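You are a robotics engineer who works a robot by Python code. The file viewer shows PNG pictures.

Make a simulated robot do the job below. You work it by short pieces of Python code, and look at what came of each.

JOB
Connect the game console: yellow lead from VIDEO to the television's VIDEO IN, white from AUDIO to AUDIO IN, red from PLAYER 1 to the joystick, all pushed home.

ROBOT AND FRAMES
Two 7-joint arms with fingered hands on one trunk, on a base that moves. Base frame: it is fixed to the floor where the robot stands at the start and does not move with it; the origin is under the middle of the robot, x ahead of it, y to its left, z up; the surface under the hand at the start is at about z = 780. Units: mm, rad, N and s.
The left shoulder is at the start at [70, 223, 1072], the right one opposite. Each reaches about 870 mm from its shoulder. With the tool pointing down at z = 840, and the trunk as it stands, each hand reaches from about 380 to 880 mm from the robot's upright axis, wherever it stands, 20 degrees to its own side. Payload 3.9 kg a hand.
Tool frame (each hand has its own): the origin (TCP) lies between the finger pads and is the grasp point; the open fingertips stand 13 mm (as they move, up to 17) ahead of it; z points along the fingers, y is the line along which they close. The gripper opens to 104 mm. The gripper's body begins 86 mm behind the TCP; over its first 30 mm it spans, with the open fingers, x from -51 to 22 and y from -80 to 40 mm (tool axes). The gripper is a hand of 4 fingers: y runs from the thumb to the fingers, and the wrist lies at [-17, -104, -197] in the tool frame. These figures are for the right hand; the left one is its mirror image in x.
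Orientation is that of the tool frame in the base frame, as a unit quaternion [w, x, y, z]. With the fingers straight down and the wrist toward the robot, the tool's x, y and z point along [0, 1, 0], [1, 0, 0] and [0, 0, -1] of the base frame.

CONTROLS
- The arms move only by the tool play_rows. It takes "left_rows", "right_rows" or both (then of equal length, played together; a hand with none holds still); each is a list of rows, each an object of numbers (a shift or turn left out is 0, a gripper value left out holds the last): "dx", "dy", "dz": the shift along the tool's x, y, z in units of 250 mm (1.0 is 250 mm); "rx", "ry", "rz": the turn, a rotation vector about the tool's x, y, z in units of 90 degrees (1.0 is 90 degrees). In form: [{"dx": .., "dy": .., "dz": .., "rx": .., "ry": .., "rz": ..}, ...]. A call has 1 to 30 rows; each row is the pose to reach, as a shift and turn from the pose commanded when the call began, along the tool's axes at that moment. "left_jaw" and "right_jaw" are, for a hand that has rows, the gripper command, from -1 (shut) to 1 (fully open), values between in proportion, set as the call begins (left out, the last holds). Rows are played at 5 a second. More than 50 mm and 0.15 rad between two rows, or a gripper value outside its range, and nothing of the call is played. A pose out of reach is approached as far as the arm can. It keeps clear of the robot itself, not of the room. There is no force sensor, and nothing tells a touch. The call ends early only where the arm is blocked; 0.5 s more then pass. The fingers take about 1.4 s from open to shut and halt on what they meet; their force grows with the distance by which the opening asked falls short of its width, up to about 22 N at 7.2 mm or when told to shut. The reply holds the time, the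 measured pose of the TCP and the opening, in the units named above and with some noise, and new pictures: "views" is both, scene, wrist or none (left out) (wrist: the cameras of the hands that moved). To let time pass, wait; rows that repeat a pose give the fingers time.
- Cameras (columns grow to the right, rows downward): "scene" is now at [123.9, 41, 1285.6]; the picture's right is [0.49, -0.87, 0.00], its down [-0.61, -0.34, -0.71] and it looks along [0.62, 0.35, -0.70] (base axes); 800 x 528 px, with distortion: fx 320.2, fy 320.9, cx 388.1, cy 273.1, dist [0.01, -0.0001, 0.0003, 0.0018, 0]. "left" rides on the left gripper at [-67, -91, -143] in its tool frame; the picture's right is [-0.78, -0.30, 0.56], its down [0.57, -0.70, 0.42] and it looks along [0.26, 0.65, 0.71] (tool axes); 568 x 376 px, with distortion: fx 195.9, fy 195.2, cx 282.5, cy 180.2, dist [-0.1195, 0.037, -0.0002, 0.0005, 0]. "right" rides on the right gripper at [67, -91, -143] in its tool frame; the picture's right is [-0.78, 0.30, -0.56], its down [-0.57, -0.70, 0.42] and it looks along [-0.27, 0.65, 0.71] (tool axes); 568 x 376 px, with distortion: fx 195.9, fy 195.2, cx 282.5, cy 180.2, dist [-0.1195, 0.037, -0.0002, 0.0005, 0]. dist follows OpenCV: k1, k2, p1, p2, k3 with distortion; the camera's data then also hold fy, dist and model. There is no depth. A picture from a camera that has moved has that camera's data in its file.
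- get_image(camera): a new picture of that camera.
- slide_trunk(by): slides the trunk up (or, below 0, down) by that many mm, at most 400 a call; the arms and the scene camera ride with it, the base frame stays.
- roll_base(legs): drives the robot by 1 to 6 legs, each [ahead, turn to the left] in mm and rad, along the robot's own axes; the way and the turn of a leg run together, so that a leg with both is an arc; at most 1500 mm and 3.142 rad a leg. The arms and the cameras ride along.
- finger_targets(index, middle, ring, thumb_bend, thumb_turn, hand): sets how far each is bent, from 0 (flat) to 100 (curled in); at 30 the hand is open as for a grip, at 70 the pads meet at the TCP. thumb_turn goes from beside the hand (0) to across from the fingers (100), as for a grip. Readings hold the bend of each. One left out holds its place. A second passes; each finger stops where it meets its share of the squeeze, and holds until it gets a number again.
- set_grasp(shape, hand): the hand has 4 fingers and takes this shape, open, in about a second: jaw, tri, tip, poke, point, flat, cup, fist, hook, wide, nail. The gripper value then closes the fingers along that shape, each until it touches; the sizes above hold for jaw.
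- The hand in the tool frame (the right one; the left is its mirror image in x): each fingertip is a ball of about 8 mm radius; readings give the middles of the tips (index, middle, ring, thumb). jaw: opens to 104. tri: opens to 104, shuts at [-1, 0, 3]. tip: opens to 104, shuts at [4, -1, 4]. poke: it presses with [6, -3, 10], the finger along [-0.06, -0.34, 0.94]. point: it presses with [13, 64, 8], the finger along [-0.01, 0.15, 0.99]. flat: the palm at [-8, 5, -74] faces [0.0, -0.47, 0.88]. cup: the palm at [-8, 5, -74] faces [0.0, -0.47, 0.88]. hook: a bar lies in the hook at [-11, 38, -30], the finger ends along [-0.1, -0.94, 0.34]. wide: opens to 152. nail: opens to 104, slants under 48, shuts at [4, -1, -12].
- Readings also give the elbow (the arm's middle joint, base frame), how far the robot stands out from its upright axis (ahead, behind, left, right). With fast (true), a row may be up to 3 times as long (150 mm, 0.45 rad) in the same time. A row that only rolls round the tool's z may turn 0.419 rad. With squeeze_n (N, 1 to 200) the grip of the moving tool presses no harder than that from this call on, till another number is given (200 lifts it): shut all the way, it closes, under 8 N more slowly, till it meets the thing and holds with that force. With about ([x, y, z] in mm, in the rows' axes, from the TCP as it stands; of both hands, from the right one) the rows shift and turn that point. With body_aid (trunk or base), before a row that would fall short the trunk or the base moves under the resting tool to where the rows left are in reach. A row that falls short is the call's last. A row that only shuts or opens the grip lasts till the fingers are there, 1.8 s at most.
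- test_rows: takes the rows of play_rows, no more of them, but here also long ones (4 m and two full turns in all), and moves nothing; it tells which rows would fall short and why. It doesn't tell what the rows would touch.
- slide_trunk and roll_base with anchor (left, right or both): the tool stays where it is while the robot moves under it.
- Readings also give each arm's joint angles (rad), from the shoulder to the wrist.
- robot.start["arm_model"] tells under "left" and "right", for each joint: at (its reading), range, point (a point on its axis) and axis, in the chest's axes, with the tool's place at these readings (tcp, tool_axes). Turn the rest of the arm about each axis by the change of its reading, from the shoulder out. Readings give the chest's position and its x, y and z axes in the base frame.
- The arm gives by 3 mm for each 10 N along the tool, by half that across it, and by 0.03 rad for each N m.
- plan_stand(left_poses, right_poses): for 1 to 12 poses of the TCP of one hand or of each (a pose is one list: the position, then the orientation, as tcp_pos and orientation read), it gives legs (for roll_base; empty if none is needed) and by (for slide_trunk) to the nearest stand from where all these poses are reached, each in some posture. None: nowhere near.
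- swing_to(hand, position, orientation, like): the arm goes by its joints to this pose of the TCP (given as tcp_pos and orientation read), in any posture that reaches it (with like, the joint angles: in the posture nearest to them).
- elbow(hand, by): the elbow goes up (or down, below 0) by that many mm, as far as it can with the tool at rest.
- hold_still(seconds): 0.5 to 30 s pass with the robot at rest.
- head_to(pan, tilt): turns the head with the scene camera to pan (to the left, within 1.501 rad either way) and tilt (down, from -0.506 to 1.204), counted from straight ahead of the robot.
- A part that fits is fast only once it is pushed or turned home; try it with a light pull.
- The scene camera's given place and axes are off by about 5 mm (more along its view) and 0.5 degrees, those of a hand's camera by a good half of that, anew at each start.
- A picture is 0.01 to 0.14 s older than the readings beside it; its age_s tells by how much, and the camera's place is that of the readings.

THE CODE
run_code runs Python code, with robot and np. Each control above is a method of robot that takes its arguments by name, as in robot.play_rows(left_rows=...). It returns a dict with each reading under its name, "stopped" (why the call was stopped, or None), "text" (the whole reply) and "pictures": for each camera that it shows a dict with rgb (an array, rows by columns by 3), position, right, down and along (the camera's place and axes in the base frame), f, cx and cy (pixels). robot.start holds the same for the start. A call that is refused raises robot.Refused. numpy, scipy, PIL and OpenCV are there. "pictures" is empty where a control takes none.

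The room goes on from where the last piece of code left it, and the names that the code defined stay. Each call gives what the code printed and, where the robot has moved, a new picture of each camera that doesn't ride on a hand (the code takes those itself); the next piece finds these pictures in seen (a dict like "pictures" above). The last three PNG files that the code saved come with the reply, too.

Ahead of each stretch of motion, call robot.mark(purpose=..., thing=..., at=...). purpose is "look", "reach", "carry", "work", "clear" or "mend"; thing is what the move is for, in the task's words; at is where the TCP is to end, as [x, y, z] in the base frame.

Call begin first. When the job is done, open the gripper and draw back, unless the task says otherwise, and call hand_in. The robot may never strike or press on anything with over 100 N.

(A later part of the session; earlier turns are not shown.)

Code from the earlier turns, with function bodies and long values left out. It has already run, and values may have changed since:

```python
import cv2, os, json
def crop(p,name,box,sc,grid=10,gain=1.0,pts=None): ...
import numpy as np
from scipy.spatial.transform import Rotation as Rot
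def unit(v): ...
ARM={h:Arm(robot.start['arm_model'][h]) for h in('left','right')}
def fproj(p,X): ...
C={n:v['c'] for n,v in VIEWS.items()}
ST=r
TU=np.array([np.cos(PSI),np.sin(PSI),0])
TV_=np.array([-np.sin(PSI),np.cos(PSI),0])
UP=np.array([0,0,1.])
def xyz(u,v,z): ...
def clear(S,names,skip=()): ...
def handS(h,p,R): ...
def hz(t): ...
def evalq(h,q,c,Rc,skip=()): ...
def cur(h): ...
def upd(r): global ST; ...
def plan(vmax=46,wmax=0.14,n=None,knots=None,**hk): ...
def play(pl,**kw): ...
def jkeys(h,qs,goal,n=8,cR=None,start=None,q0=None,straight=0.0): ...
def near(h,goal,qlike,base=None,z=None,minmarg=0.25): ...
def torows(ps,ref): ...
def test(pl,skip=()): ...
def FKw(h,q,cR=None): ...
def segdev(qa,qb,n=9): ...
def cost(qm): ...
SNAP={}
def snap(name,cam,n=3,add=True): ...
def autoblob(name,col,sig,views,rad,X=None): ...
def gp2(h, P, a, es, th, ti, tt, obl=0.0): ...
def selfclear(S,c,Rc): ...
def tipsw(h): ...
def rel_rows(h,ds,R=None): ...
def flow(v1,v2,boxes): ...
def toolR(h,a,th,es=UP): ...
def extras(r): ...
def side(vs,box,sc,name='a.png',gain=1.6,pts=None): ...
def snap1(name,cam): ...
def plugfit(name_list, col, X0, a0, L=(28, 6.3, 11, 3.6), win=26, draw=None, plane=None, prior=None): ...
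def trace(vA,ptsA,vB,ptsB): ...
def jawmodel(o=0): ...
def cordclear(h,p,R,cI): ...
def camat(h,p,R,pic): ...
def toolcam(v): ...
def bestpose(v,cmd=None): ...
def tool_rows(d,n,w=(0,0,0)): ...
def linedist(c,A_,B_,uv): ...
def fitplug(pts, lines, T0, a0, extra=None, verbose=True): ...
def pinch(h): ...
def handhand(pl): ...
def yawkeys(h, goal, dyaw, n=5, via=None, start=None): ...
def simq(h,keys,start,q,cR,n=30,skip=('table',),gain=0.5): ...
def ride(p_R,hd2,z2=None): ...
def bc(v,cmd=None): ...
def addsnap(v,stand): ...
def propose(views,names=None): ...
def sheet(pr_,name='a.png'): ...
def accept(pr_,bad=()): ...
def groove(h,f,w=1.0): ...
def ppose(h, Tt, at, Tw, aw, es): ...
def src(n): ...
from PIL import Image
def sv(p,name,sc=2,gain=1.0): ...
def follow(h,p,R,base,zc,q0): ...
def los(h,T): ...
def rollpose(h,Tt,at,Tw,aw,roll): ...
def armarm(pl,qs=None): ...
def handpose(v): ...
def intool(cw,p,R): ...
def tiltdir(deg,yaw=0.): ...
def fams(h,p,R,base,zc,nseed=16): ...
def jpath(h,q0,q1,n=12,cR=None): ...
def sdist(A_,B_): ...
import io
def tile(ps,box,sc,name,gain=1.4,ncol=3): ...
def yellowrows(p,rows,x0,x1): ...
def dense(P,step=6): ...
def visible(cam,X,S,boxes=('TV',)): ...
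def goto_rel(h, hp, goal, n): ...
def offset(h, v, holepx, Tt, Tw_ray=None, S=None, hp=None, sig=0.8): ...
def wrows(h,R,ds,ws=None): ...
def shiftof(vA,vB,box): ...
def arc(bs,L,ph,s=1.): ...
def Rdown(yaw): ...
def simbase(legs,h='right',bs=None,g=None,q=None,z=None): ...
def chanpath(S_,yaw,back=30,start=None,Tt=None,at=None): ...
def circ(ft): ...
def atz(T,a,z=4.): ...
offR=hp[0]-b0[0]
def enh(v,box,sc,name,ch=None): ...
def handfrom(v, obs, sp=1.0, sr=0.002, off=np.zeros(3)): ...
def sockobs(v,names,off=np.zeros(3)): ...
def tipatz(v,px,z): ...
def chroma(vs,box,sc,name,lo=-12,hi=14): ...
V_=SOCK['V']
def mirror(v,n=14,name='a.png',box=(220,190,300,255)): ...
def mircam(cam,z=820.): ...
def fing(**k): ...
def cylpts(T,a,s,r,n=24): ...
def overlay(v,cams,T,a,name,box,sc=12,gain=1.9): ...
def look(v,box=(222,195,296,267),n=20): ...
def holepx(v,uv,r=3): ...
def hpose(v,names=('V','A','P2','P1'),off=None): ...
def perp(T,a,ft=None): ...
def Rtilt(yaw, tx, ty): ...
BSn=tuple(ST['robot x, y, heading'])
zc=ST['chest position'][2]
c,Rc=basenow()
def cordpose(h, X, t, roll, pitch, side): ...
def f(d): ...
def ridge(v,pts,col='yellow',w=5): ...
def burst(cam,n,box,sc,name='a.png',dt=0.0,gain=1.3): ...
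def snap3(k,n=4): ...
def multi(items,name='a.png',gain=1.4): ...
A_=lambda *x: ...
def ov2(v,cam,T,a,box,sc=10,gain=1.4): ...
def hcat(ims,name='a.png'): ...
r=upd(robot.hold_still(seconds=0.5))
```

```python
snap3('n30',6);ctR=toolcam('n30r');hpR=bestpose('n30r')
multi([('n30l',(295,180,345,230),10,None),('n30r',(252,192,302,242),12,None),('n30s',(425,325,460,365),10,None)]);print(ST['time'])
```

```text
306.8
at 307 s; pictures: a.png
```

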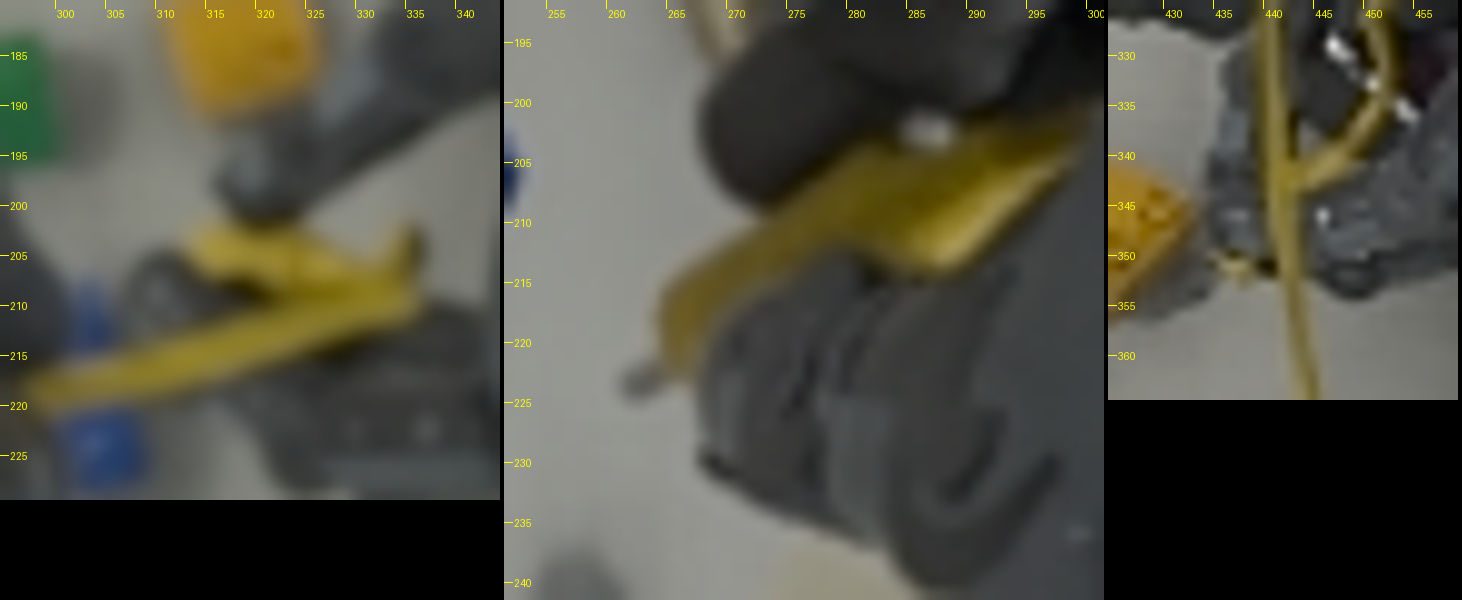

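```python
def hulld(cam,T,a,pts,s0=14,s1=42,r=6.25):
    P=fproj(cam,np.vstack([cylpts(T,a,s0,r,48),cylpts(T,a,s1,r,48)]));from scipy.spatial import ConvexHull
    E=ConvexHull(P).equations;return (np.atleast_2d(pts)@E[:,:2].T+E[:,2]).max(1)
def axd(T,a,X): v=np.array(X)-T;return np.linalg.norm(v-a*(v@a))
def grv(ft,w=0.7):
    def ex(T,a):
        d=np.array([axd(T,a,ft[i]) for i in (0,1,3)]);return list((d-d.mean())/w)
    return ex
clR=intool(C['n30l'],*hpR);ftR=ST['right_fingertips']
edge=A_((264.3,219),(265.2,215.8),(267.5,213),(273,209),(279,204.7))
TB,aB_=fitplug([(ctR,1.2,A_(262.5,223.6),0.4),(ctR,42,A_(285.5,209),1.0),(clR,14,A_(316.5,205),0.8),(clR,42,A_(324.5,205.8),1.0),(clR,53,A_(329,207),1.0)],[],A_(0,0,33),A_(0.05,-0.1,1),extra=lambda T,a:list(hulld(ctR,T,a,edge)/0.5)+grv(ftR)(T,a))
hcat([ov2('n30l',clR,TB,aB_,(295,180,345,230)),ov2('n30r',ctR,TB,aB_,(252,192,302,242),12)]);perp(TB,aB_)
```

```text
tip [ 0.15  1.46 34.07] a [ 0.   -0.1   0.99] res [ 0.2  0.2  0.6 -0.4 -1.6  0.7  1.3  0.4  1.4 -0.5 -0.5 -1.3  0.1  0.5  0.7 -0.  -0.1  0.2] sd [0.51 0.63 0.82 1.29 0.95]
index e1 7.2 e2 9.9 dist 12.2 s 30.0
mid e1 -10.6 e2 5.9 dist 12.2 s 30.7
ring e1 -30.0 e2 -1.1 dist 30.0 s 33.8
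thumb e1 -0.6 e2 -12.3 dist 12.4 s 30.4
at 307 s; pictures: a.png
```

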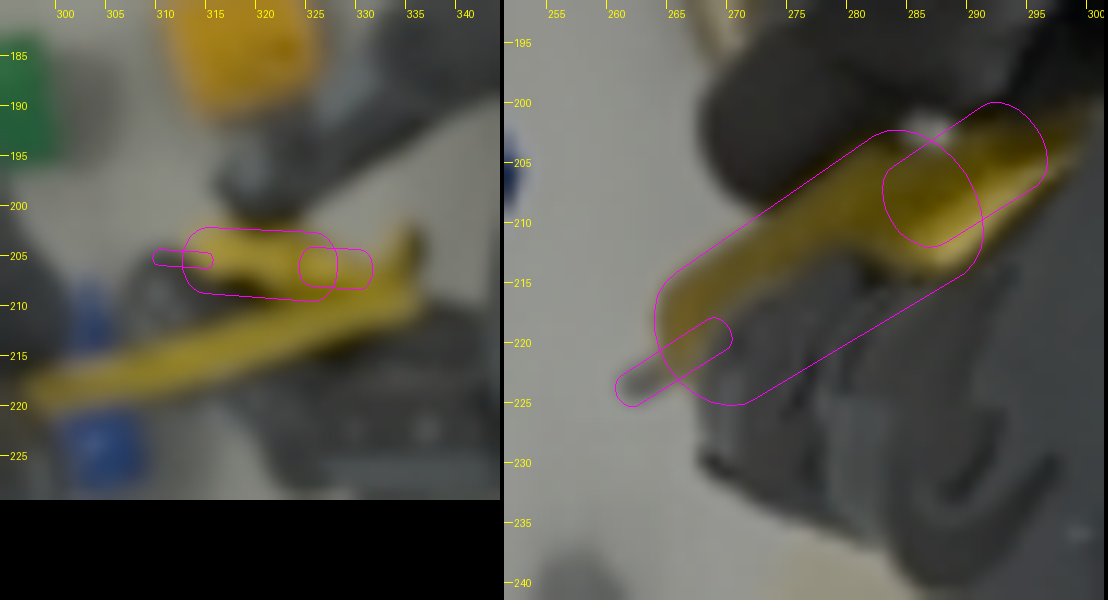

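```python
def vpose(h,Tt,at,Tw,yaw,aw=None):
    # plug (tip Tt, direction at in the tool) along aw with its tip at Tw; tool y toward yaw
    aw=-UP if aw is None else unit(aw);at=unit(at);m=unit(np.array([0,1.,0])-at*at[1]);es=hz(np.radians(yaw));es=unit(es-aw*(es@aw))
    R=np.array([aw,es,np.cross(aw,es)]).T@np.array([at,m,np.cross(at,m)]);return Tw-R@Tt,R
HS,HN=jawmodel(0)
q0=np.array([0.94,1.16,-1.75,0.86,-1.49,1.54,-0.67])
for lean in (0,2):
  for yaw in (250,256,262,268,274):
    out=[]
    for dz in (10,-14):
        g=vpose('right',TB,aB_,V_+dz*UP,yaw,-UP-np.radians(lean)*TU);q,ok=ARM['right'].ik(Rc.T@(g[0]-c),Rc.T@g[1],q0,80);e=evalq('right',q,c,Rc)
        out.append((clear(handS('right',*g),HN,('cons','wall')),clear(handS('right',*g),HN,('cons','TV','table'))[0],e['arm'][0],e['marg']))
    o=follow('right',*g,BSn,zc,q0)
    print(lean,yaw,out,'best arm',o[0]['arm'][0])
```

```text
0 250 [((16.6, 'TV', 'palm'), 2.4, 48.8, 0.43), ((16.6, 'TV', 'palm'), 2.4, 34.5, 0.46)] best arm 35.1
0 256 [((16.2, 'TV', 'palm'), 11.9, 41.3, 0.46), ((16.2, 'TV', 'palm'), 11.9, 25.5, 0.49)] best arm 26.4
0 262 [((16.1, 'TV', 'palm'), 22.5, 34.5, 0.49), ((16.1, 'TV', 'palm'), 22.5, 17.2, 0.52)] best arm 18.4
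0 268 [((14.8, 'TV', 'flange'), 34.0, 23.3, 0.52), ((13.2, 'TV', 'wrist'), 34.0, 9.8, 0.56)] best arm 12.0
0 274 [((4.2, 'TV', 'flange'), 46.4, 12.4, 0.55), ((0.8, 'TV', 'wrist'), 46.4, 3.1, 0.59)] best arm 3.1
2 250 [((20.7, 'TV', 'palm'), -3.6, 41.9, 0.41), ((20.7, 'TV', 'palm'), -3.6, 39.2, 0.44)] best arm 39.8
2 256 [((20.3, 'TV', 'palm'), 6.0, 45.0, 0.44), ((20.3, 'TV', 'palm'), 6.0, 30.2, 0.47)] best arm 30.9
2 262 [((20.2, 'TV', 'palm'), 16.5, 38.1, 0.48), ((20.2, 'TV', 'palm'), 16.5, 21.7, 0.51)] best arm 22.4
2 268 [((20.6, 'TV', 'palm'), 28.1, 29.5, 0.51), ((20.1, 'TV', 'wrist'), 28.1, 14.0, 0.54)] best arm 15.0
2 274 [((10.9, 'TV', 'flange'), 40.4, 18.4, 0.54), ((7.4, 'TV', 'wrist'), 40.4, 7.8, 0.58)] best arm 9.0
at 307 s; pictures: none, as the robot has not moved
```

```python
awB=-UP-np.radians(0.7)*TU
gV=vpose('right',TB,aB_,V_+7*UP-offR,260,awB)
p,R=cur('left');gLp=(p-45*R[:,2]-25*TU+20*TV_,R)
plL=plan(n=5,left=[(p,R),gLp],knots={'left':[0,0.35,1]});test(plL)
Rm=Rot.from_matrix([cur('right')[1],gV[1]]).mean().as_matrix()
pl=plan(vmax=34,wmax=0.09,right=[(xyz(590,822,955),Rm),(xyz(690,805,945),Rot.from_matrix([Rm,gV[1],gV[1]]).mean().as_matrix()),(xyz(740,770,912),gV[1]),(xyz(745,700,885),gV[1]),gV])
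ok=test(pl)
print([round(float((p+R@TB)[2])) for p,R in pl['right']])
```

```text
left 5 rows hand (102.0, 'TV', 'thumb', 0) arm (248.5, 'TV', 'fore', 0) marg (0.77, 2, 0) self 115.8 q [ 1.85  0.59 -1.62  1.73 -1.52  1.17 -0.73] elbow [ -25. 1000. 1429.]
['every row is in reach']
right 19 rows hand (15.4, 'TV', 'palm', 12) arm (35.6, 'TV', 'fore', 18) marg (0.19, 6, 7) self 181.5 q [ 1.    1.25 -1.79  1.   -1.43  1.51 -0.42] elbow [ 565.  595. 1282.]
['every row is in reach']
[867, 879, 895, 912, 922, 923, 920, 917, 912, 902, 885, 873, 862, 852, 844, 838, 834, 831, 829]
at 307 s; pictures: scene
```

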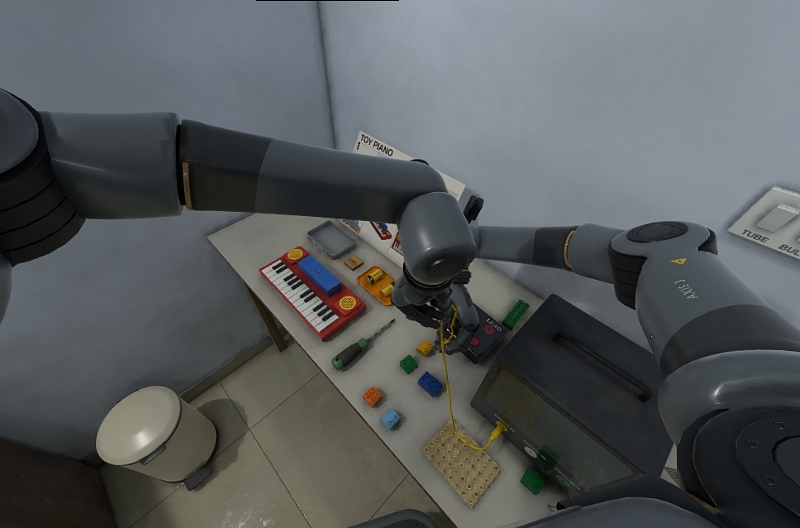

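```python
robot.mark(purpose='clear',thing='yellow lead, its cord',at=gLp[0].tolist())
play(plL,left_jaw=-0.3);print(ST['right_fingertips'])
snap3('n31',2)
multi([('n31l',(220,130,400,330),4,None),('n31r',(252,192,302,242),10,None)])
```

```text
left err [-0.51 -0.3  -0.33] mrad [ 0.  0. -0.]
["left joints allow a turn about the tool's z of: [4.189, -6.283]"]
[[8.0, 14.9, 5.6], [-10.7, 12.2, 4.1], [-30.0, 3.8, 0.5], [-0.2, -6.4, 2.2]]
at 310 s; pictures: scene, a.png
```

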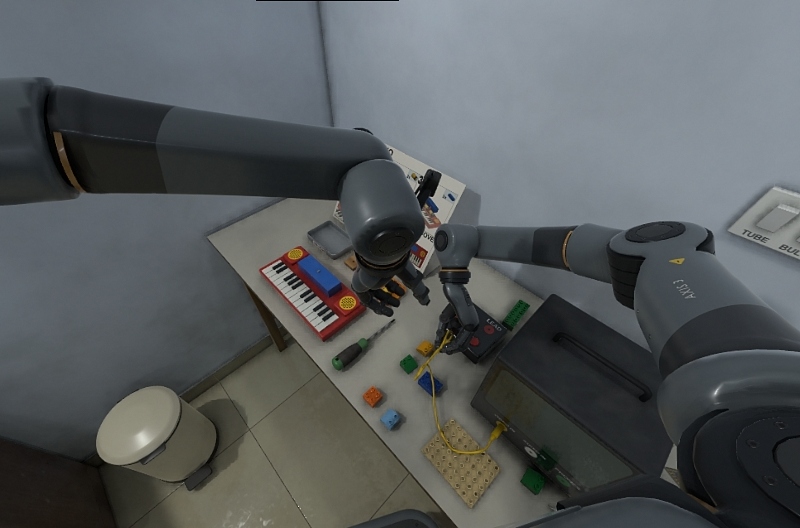

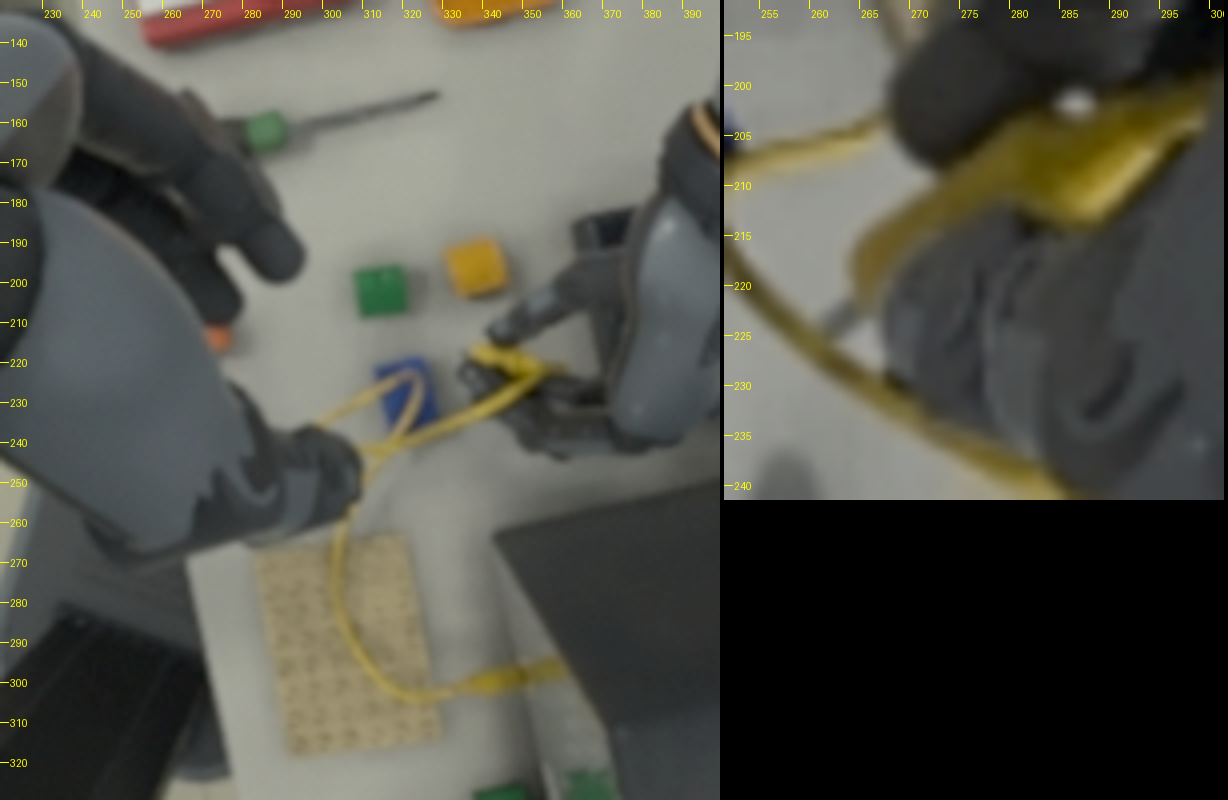

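```python
snap3('n32',3)
multi([('n32l',(280,205,360,310),6,None),('n32r',(215,170,335,270),5,None),('n32s',(400,325,480,460),5,None)]);print(ST['time'])
```

```text
309.6
at 310 s; pictures: a.png
```

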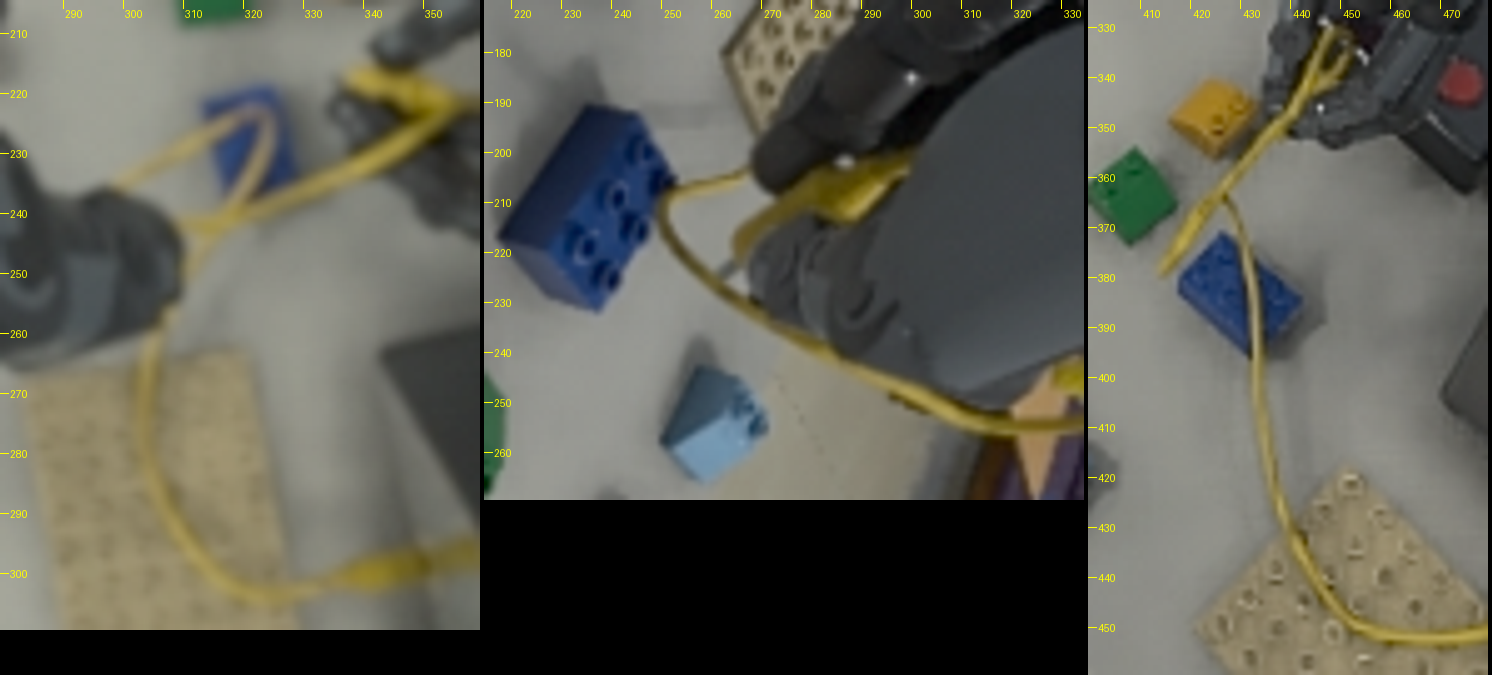

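```python
robot.mark(purpose='carry',thing='yellow lead, console plug',at=gV[0].tolist())
play(pl);print(ST['right_fingertips'],ST['right_bend'])
look('n33',(228,190,302,257),16)
sv(SNAP['n33']['p'],'b.png',2,1.6);print(ST['time'])
```

```text
right err [-1.9  -2.27 -1.39] mrad [ 0.05  0.2  -5.1 ]
["right joints allow a turn about the tool's z of: [3.316, -4.014]"]
[[8.0, 14.9, 5.6], [-10.7, 12.2, 4.1], [-30.0, 3.8, 0.5], [-0.2, -6.4, 2.2]] [62.0, 67.0, 71.0, 71.0, 100.0]
314.1
at 314 s; pictures: scene, a.png, b.png
```

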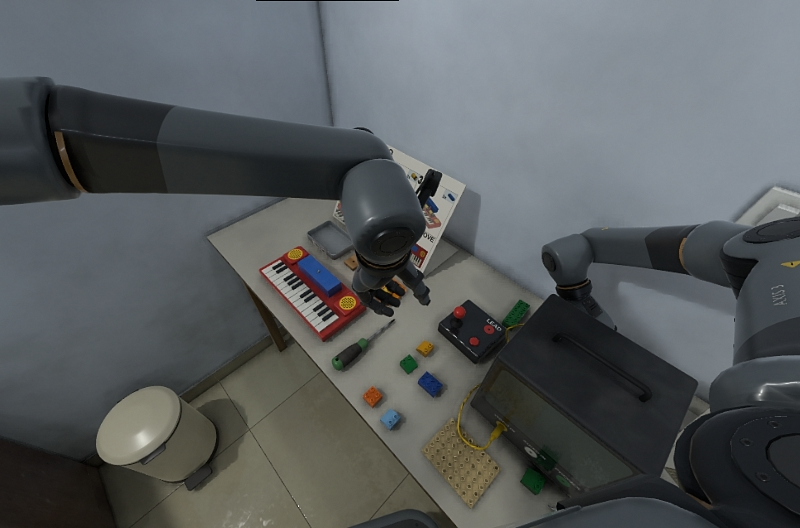

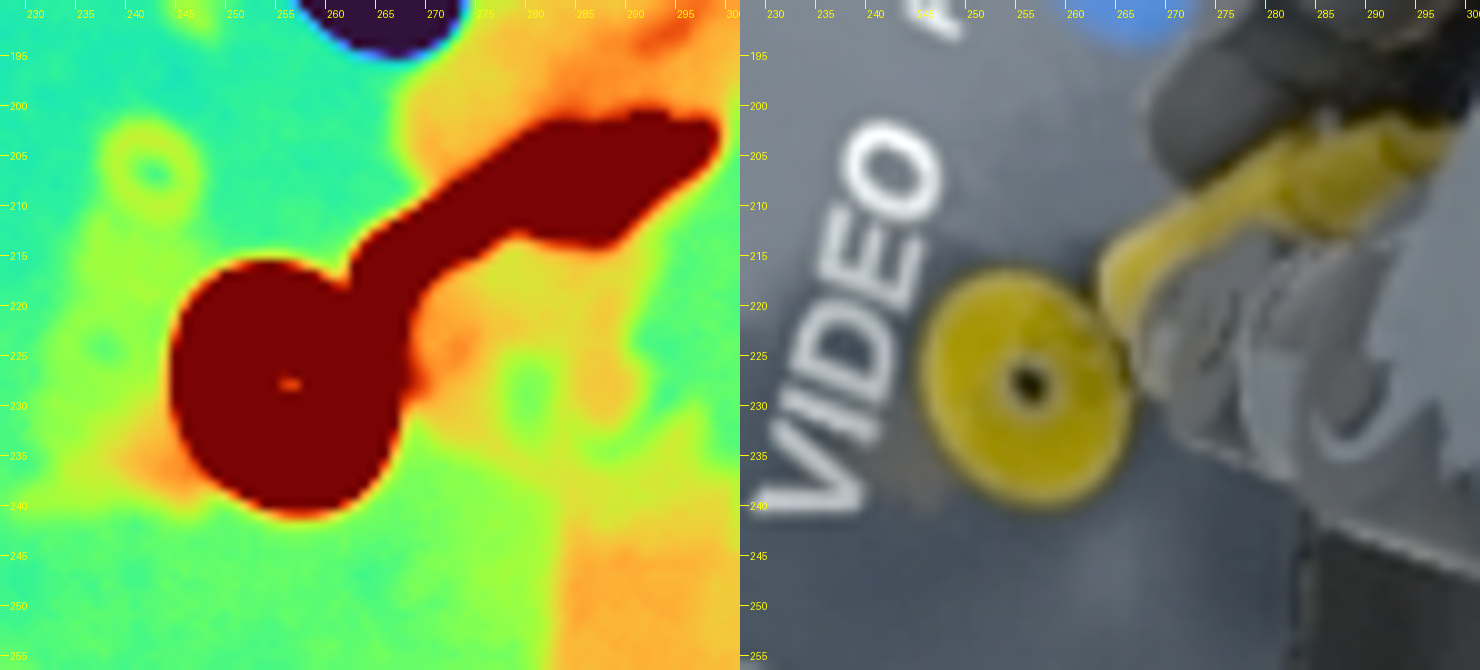

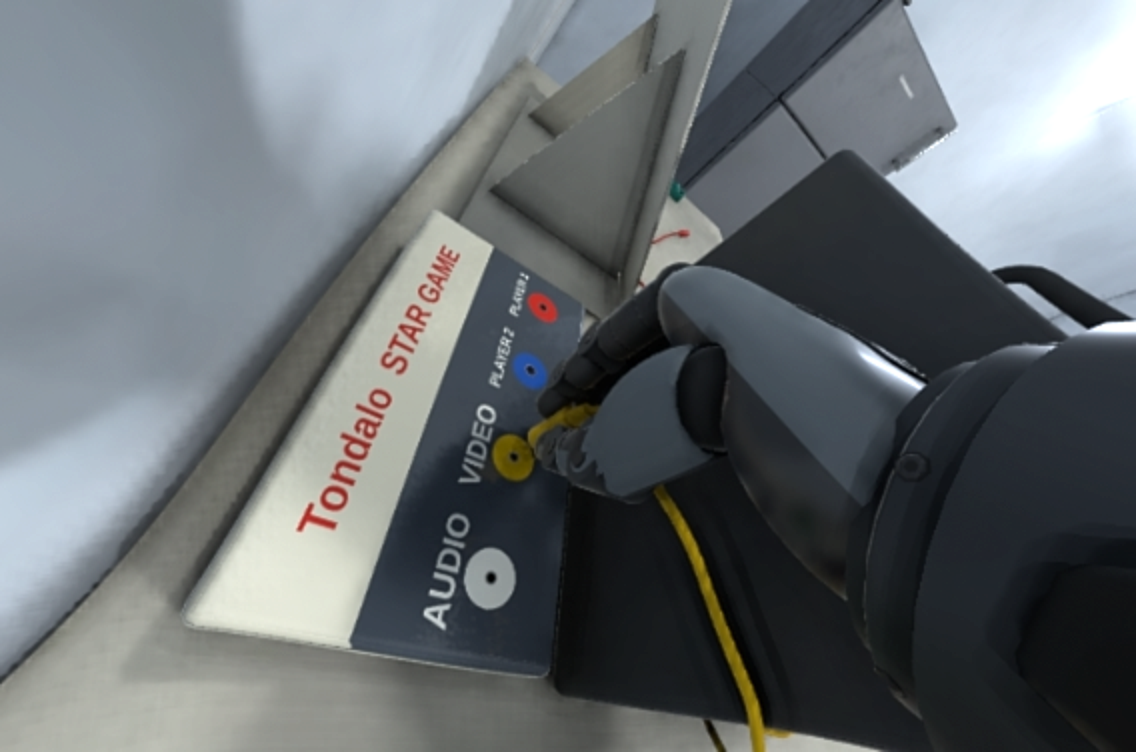

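```python
enh('n33',(248,212,274,238),18,'a.png')
hp,ct,cm=hpose('n33');ftR=ST['right_fingertips']
print('hole in tool',hp[1].T@(V_-hp[0]))
```

```text
V [256.5 228. ] A [245.1 288.5] P2 [264.8 184.6] P1 [271.3 153.3] handfrom [-0.2 -0.   0.6] [-0.6 -0.  -0.8] res [ 0.2 -0.5 -0.5  0.2  0.2  0.6  0.5 -0.4]
hole in tool [ 2.04 -2.85 39.63]
at 314 s; pictures: a.png
```

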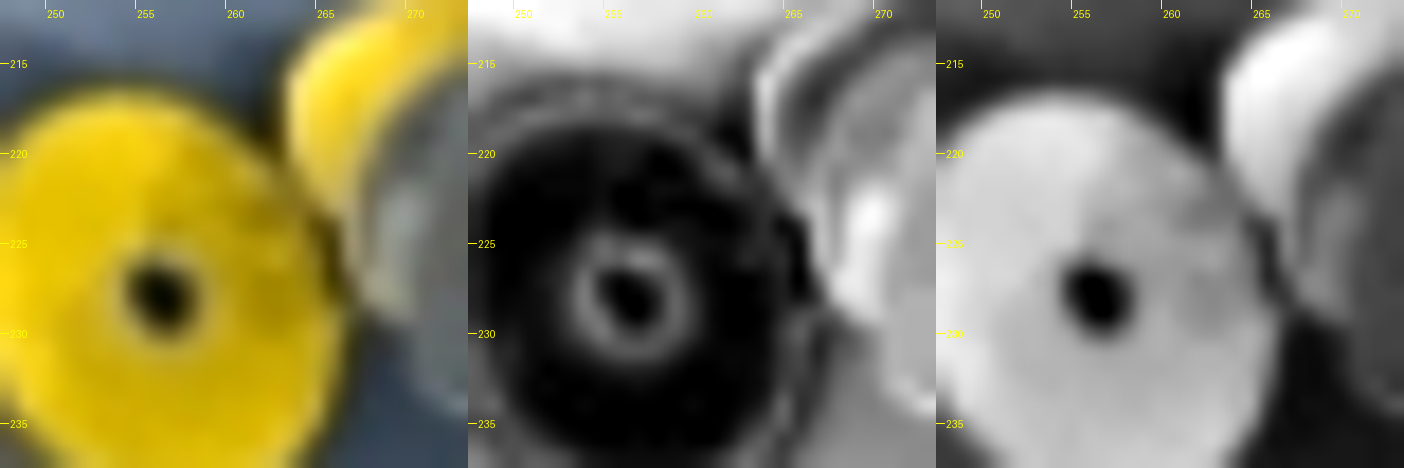

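```python
def yel(v):
    a=SNAP[v]['p']['rgb'].astype(np.float32);return ((a[...,0]+a[...,1])/2-a[...,2])/(a.max(2)+15)
def chroma(vs,box,sc,name='a.png',lo=-0.2,hi=0.8,fn=yel):
    outs=[]
    for v in vs:
        full=cv2.applyColorMap(np.clip((fn(v)-lo)/(hi-lo)*255,0,255).astype(np.uint8),cv2.COLORMAP_TURBO)[...,::-1].copy();b=io.BytesIO();b.name='t.png';crop(full,b,box,sc,5,1.0);b.seek(0);outs.append(np.array(Image.open(b)))
    hcat(outs,name)
chroma(['n30r','n32r','n33'],(256,196,296,232),13)
multi([(v,(256,196,296,232),13,None) for v in ('n30r','n32r','n33')],'b.png',1.8)
```

```text
at 314 s; pictures: a.png, b.png
```

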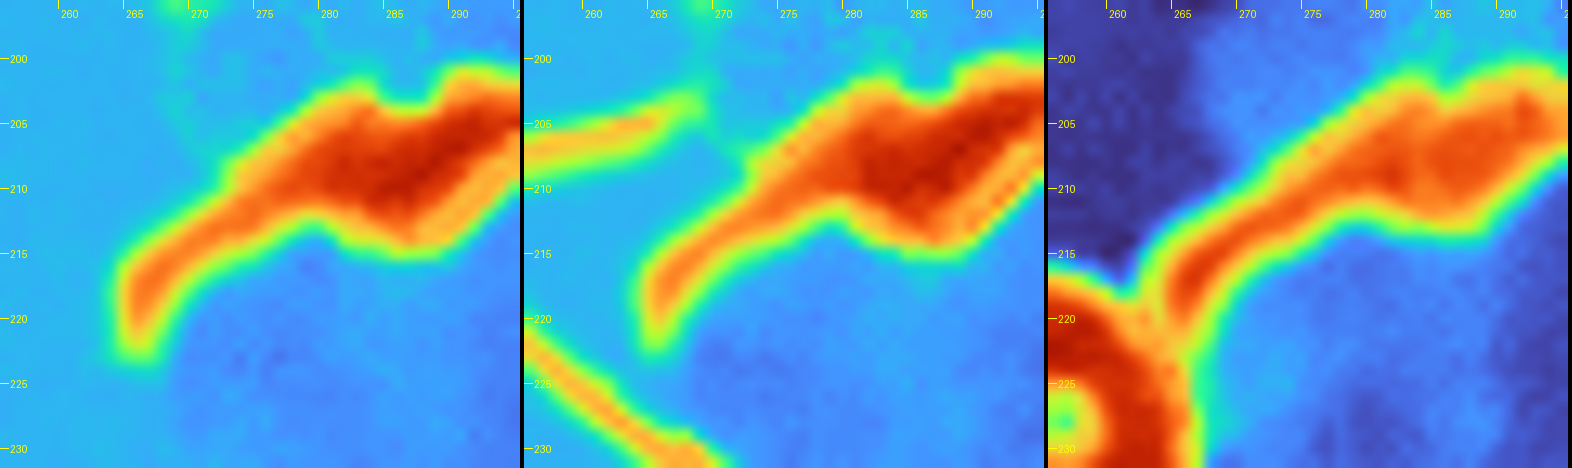

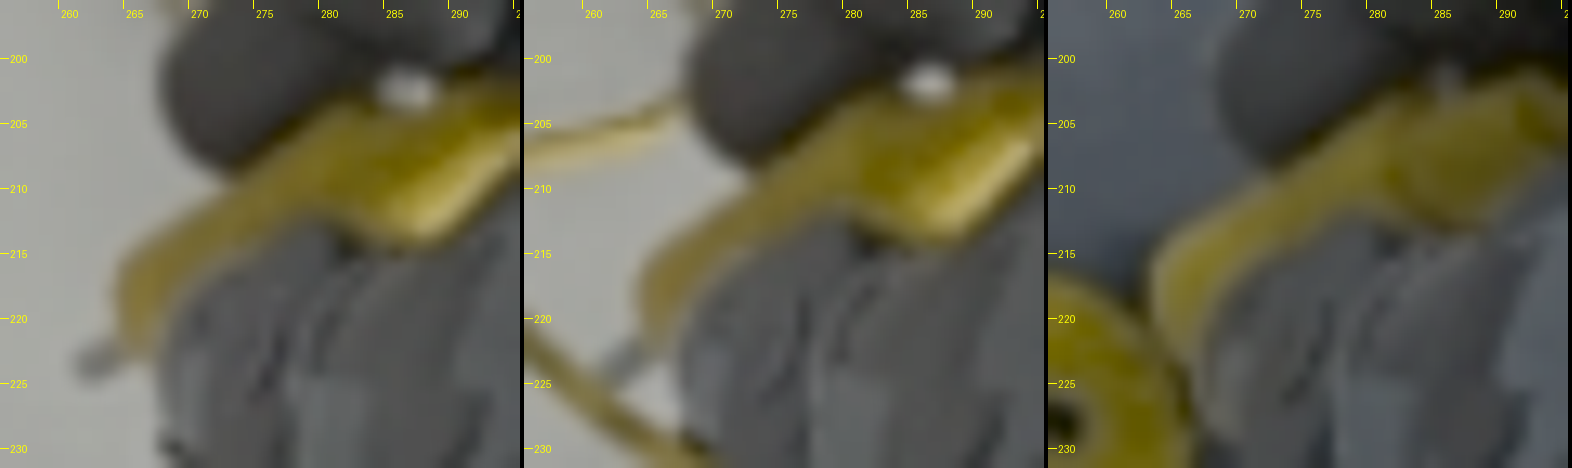

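```python
edge=A_((263.7,218.5),(264.5,215.2),(267,212.4),(273,208.3),(279,204))
TB,aB_=fitplug([(ct,1.2,A_(262.0,223.2),0.5),(ct,42,A_(285.7,208),1.0)],[],TB,aB_,extra=lambda T,a:list(hulld(ct,T,a,edge)/0.5)+grv(ftR)(T,a)+[((T-np.array(ftR[3]))@a-30.6)/1.0])
overlay('n33',[ct,cm],TB,aB_,'a.png',(222,196,298,252),14,2.0)
def gap(hp,S,T,a):
    d=hp[1].T@(S-hp[0])-T;ax=d@a;print('axial %.1f lateral'%ax,(d-ax*a).round(2),'tilt',np.degrees(np.array([TU,TV_])@(hp[1]@a)).round(1));return d
gap(hp,V_,TB,aB_)
a=SNAP['n33']['f'];box=(222,196,298,252);s=(a[...,0]+a[...,1])/2-a[...,2]-0.0*a.mean(2)
SNAP['tmp']=dict(p=dict(rgb=cv2.applyColorMap(np.clip((s+16)/22*255,0,255).astype(np.uint8),cv2.COLORMAP_TURBO)[...,::-1]));overlay('tmp',[cm],TB,aB_,'b.png',(222,210,272,252),14,1.0)
```

```text
tip [ 0.7   1.77 34.56] a [ 0.02 -0.13  0.99] res [ 0.1  0.1  0.4 -0.5  0.2 -0.6  0.3  0.1  0.3 -0.3  0.4 -0.1  0.4] sd [0.55 0.66 0.71 1.4  1.09]
axial 5.6 lateral [ 1.24 -3.89 -0.53] tilt [0.2 1.4]
at 314 s; pictures: a.png, b.png
```

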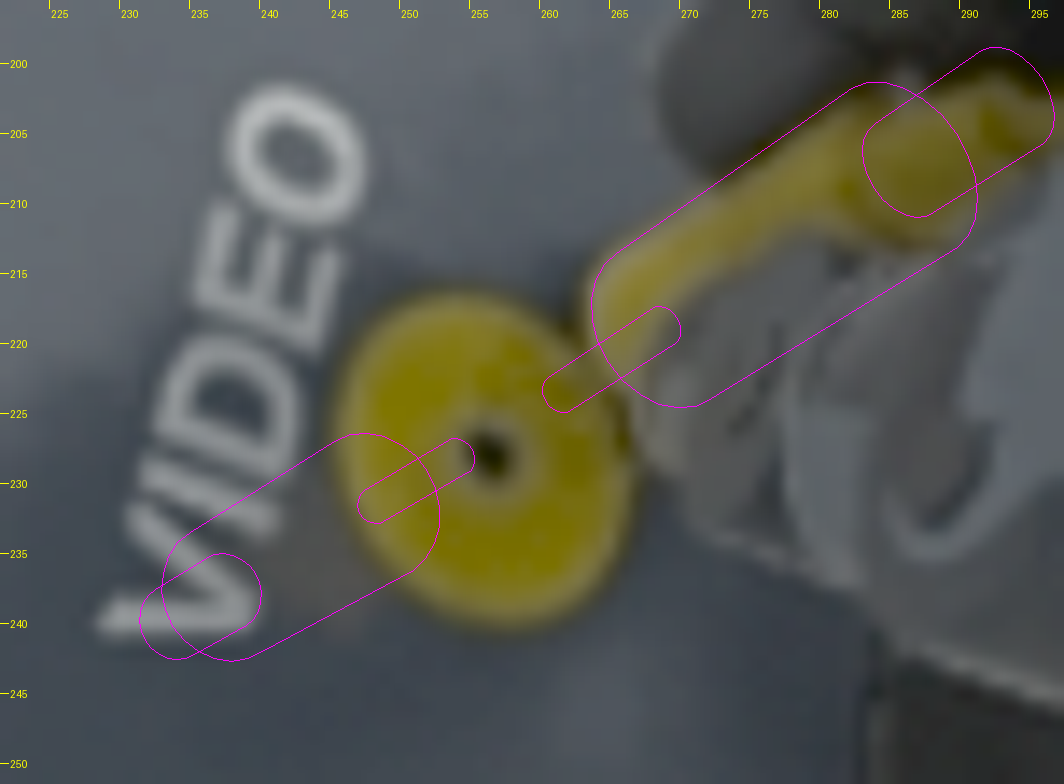

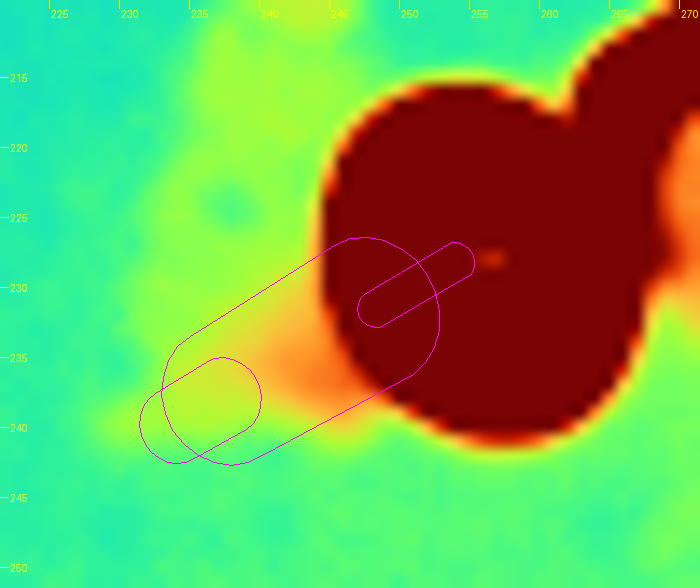

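```python
def step(h,d,n=2,w=(0,0,0),**kw):
    r=upd(getattr(robot,'play_rows')(**{h+'_rows':tool_rows(d,n,w)},**kw))
    print(r['time'],r['stopped'],r[h+'_tcp_pos'],r[h+'_fingertips']);return r
robot.mark(purpose='work',thing='yellow lead, console plug',at=(cur('right')[0]-19*UP).tolist())
d=hp[1].T@(V_-hp[0])-TB-1.6*aB_
step('right',d,2)
look('n34',(228,196,302,257),12)
hp,ct,cm=hpose('n34');gap(hp,V_,TB,aB_);enh('n34',(250,210,276,236),18,'a.png')
```

```text
314.8 None [696.1, 684.9, 857.7] [[8.0, 14.9, 5.6], [-10.7, 12.2, 4.1], [-30.0, 3.8, 0.5], [-0.2, -6.4, 2.2]]
V [261.2 225.3] A [250.7 284.8] P2 [269.  182.1] P1 [274.5 150.9] handfrom [-0.2 -0.4  0.8] [-0.1  0.  -0.4] res [ 0.4 -1.4 -0.1  0.7 -0.6  0.3  0.7  0.3]
axial 1.1 lateral [-0.79 -0.53 -0.06] tilt [0.2 1.4]
at 315 s; pictures: scene, a.png
```

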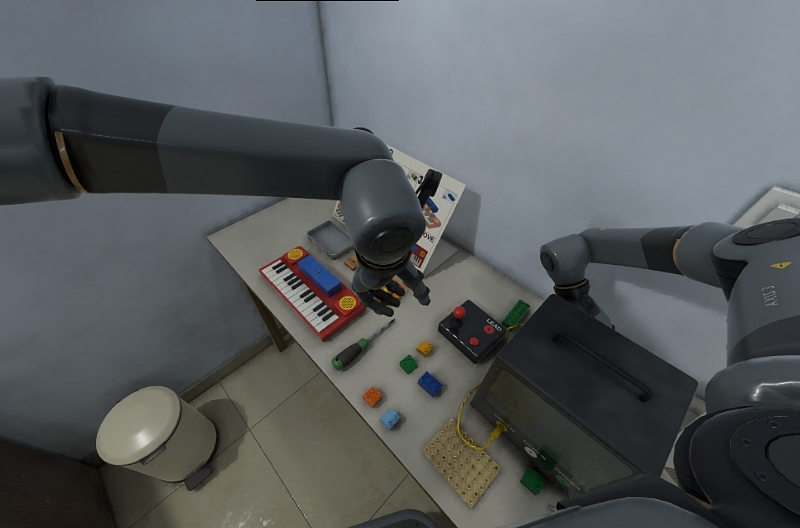

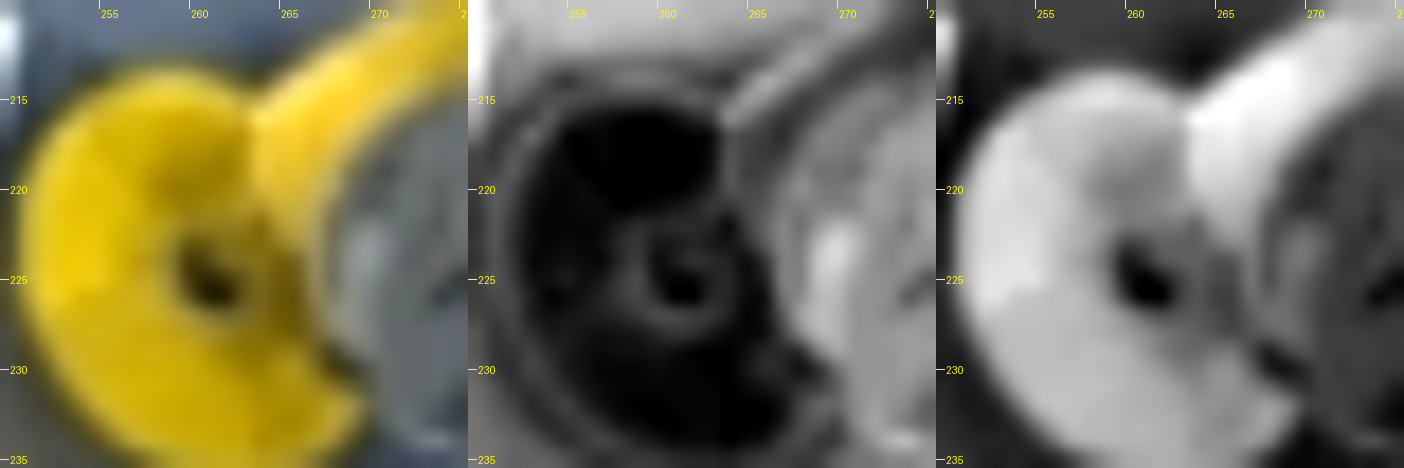

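```python
hp,ct,cm=hpose('n34',('A','P2','P1'));d=gap(hp,V_,TB,aB_);print(fproj(ct,hp[1].T@(V_-hp[0])),fproj(ct,TB))
lat=d-aB_*(d@aB_);dn=hp[1].T@-UP
rows=tool_rows(lat+0.5*dn,1)+tool_rows(lat+2.5*dn,1)+tool_rows(lat+4.5*dn,1)
r=upd(robot.play_rows(right_rows=rows));print(r['time'],r['stopped'],r['right_tcp_pos'],r['right_fingertips'])
look('n35',(228,196,302,257),12)
hp,ct,cm=hpose('n35',('A','P2','P1'));gap(hp,V_,TB,aB_)
multi([(v,(248,196,296,240),14,None) for v in ('n34','n35')],'a.png',1.8)
```

```text
A [250.7 284.8] P2 [269.  182.1] P1 [274.5 150.9] handfrom [-0.3 -0.2  0.7] [-0.4  0.  -0.3] res [ 0.   0.1 -0.5 -0.2  0.8 -0.1]
axial 1.0 lateral [-0.69 -0.41 -0.04] tilt [0.2 1.4]
[261.36 224.62] [261.46 223.64]
315.9 None [694.8, 683.4, 854.6] [[8.0, 14.9, 5.6], [-10.7, 12.2, 4.1], [-30.0, 3.8, 0.5], [-0.2, -6.4, 2.2]]
A [252.6 284.7] P2 [270.6 180.8] P1 [276.  149.5] handfrom [ 0.3  0.4 -0.4] [-0.5 -0.1 -1. ] res [-0.5 -0.  -0.3  0.1  0.9  0.1]
axial -2.5 lateral [-0.69 -0.7  -0.08] tilt [0.2 1.5]
at 316 s; pictures: scene, a.png
```

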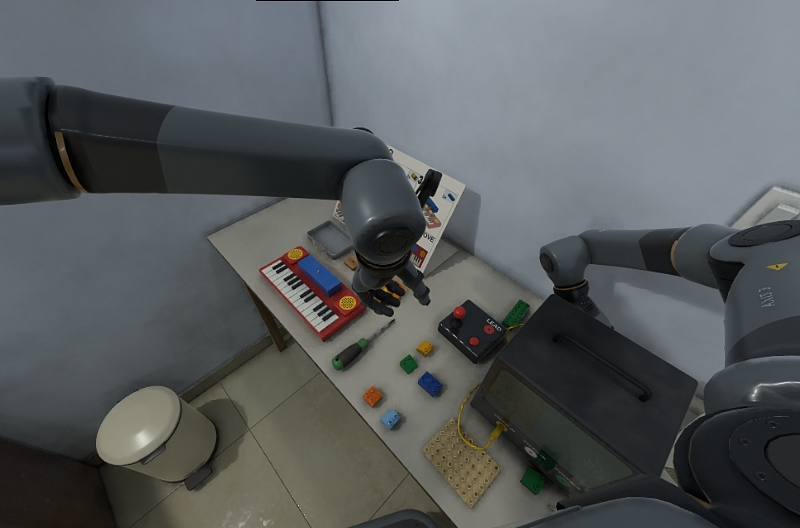

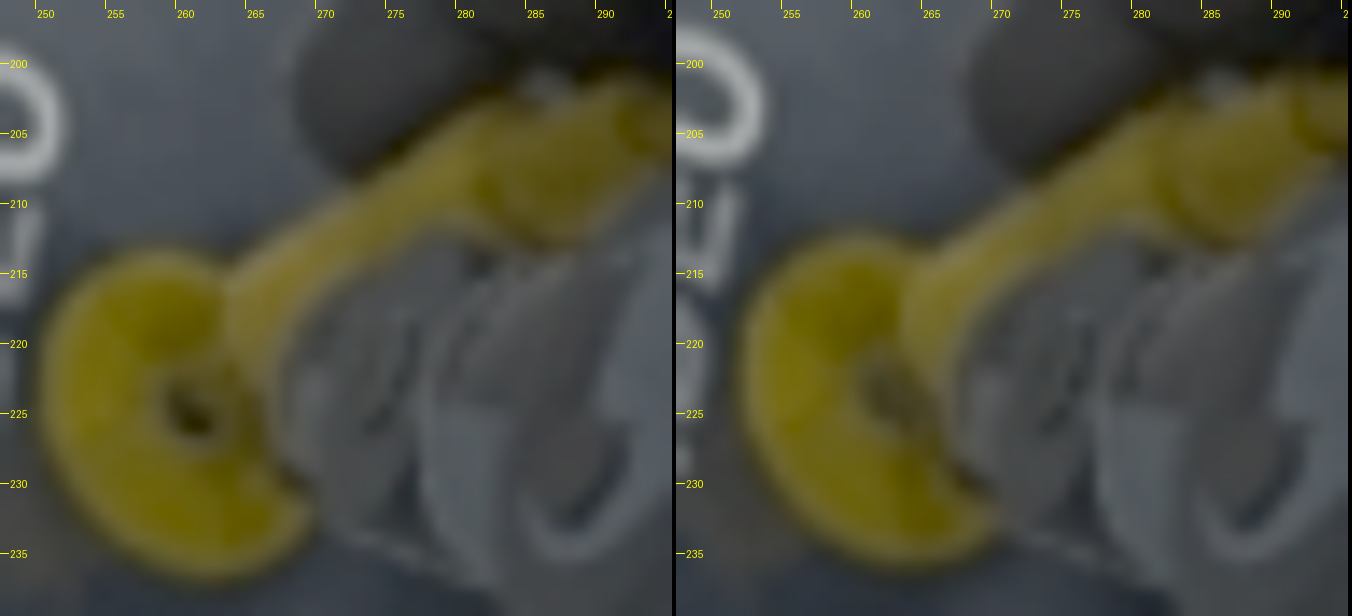

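```python
d=gap(hp,V_,TB,aB_);lat=(d-aB_*(d@aB_))*0.7;dn=hp[1].T@-UP
rows=tool_rows(lat+2*dn,1)+tool_rows(lat+4.5*dn,1)+tool_rows(lat+7*dn,1)
r=upd(robot.play_rows(right_rows=rows));print(r['time'],r['stopped'],r['right_tcp_pos'],r['right_fingertips'])
look('n36',(228,196,302,257),10)
hp,ct,cm=hpose('n36',('A','P2','P1'));gap(hp,V_,TB,aB_)
multi([(v,(248,196,296,240),14,None) for v in ('n35','n36')],'a.png',1.8)
```

```text
axial -2.5 lateral [-0.69 -0.7  -0.08] tilt [0.2 1.5]
316.9 None [695.0, 685.1, 849.0] [[8.0, 14.9, 5.6], [-10.7, 12.2, 4.1], [-30.0, 3.8, 0.5], [-0.2, -6.4, 2.2]]
A [256.4 282.7] P2 [273.2 178. ] P1 [278.4 146.9] handfrom [0.3 0.2 0.2] [-0.6 -0.1 -0.6] res [-0.4  0.1 -0.1  0.1  0.7 -0.3]
axial -8.2 lateral [-0.6   0.13  0.03] tilt [0.3 1.4]
at 317 s; pictures: scene, a.png
```

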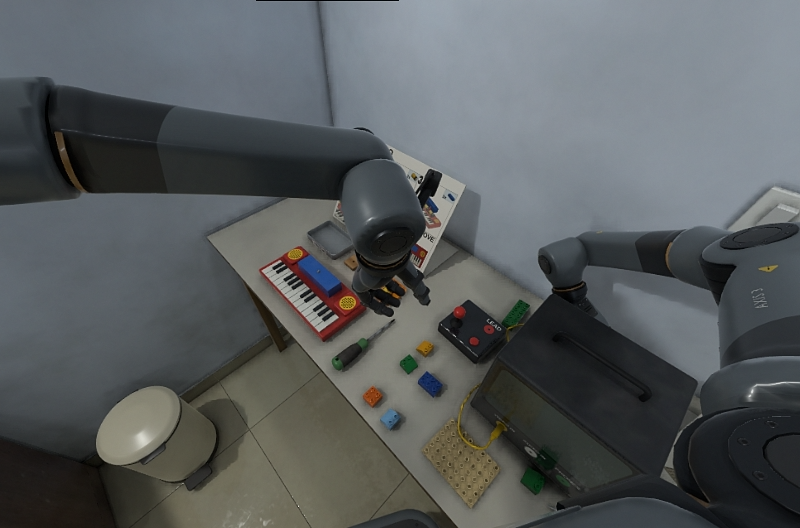

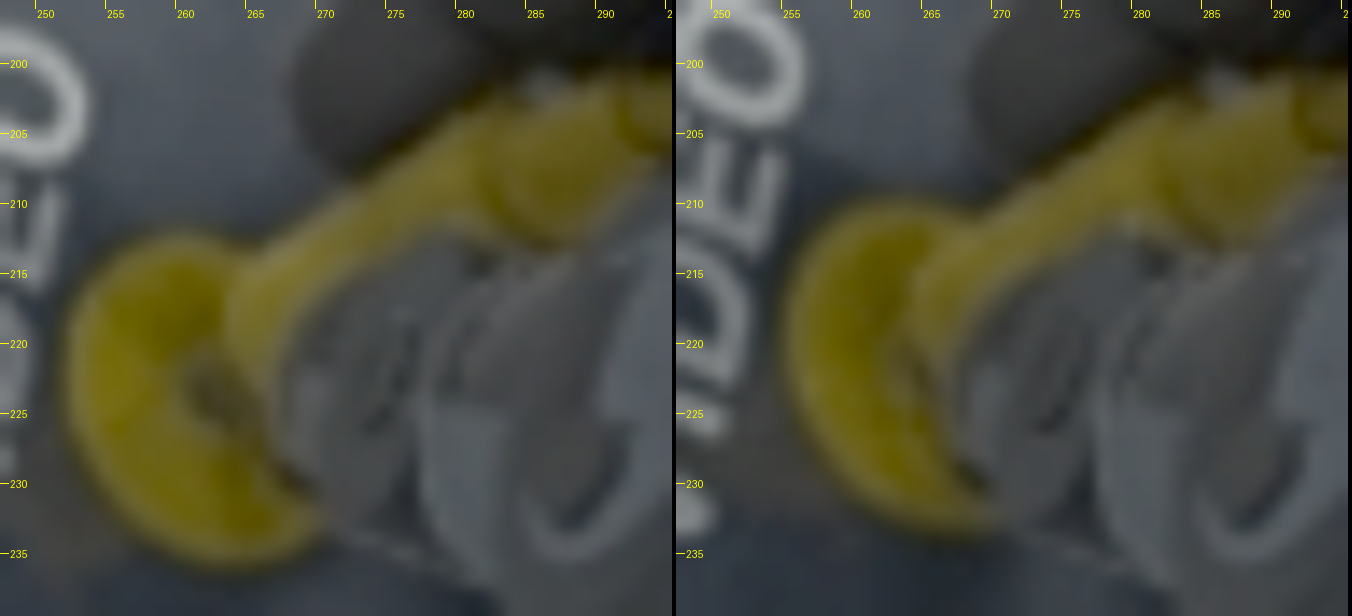

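```python
d=gap(hp,V_,TB,aB_);lat=(d-aB_*(d@aB_))*0.5;dn=hp[1].T@-UP
rows=tool_rows(lat+3*dn,1)+tool_rows(lat+6*dn,1)+tool_rows(lat+8.5*dn,1)
r=upd(robot.play_rows(right_rows=rows));print(r['time'],r['stopped'],r['right_tcp_pos'],r['right_fingertips'])
look('n37',(228,196,302,257),8)
hp,ct,cm=hpose('n37',('A','P2','P1'));gap(hp,V_,TB,aB_)
multi([(v,(248,196,296,240),14,None) for v in ('n36','n37')],'a.png',1.8)
```

```text
axial -8.2 lateral [-0.6   0.13  0.03] tilt [0.3 1.4]
318.0 None [693.6, 684.0, 842.3] [[8.0, 14.9, 5.6], [-11.4, 10.9, 4.0], [-30.0, 3.8, 0.5], [1.1, -6.2, 3.3]]
A [260.2 282. ] P2 [276.2 175. ] P1 [281.  143.5] handfrom [ 0.2  0.6 -0.2] [-0.5 -0.1 -0.8] res [-0.5  0.1 -0.1 -0.1  0.7  0.1]
axial -15.7 lateral [ 0.1  -0.64 -0.09] tilt [0.4 1.4]
at 318 s; pictures: scene, a.png
```

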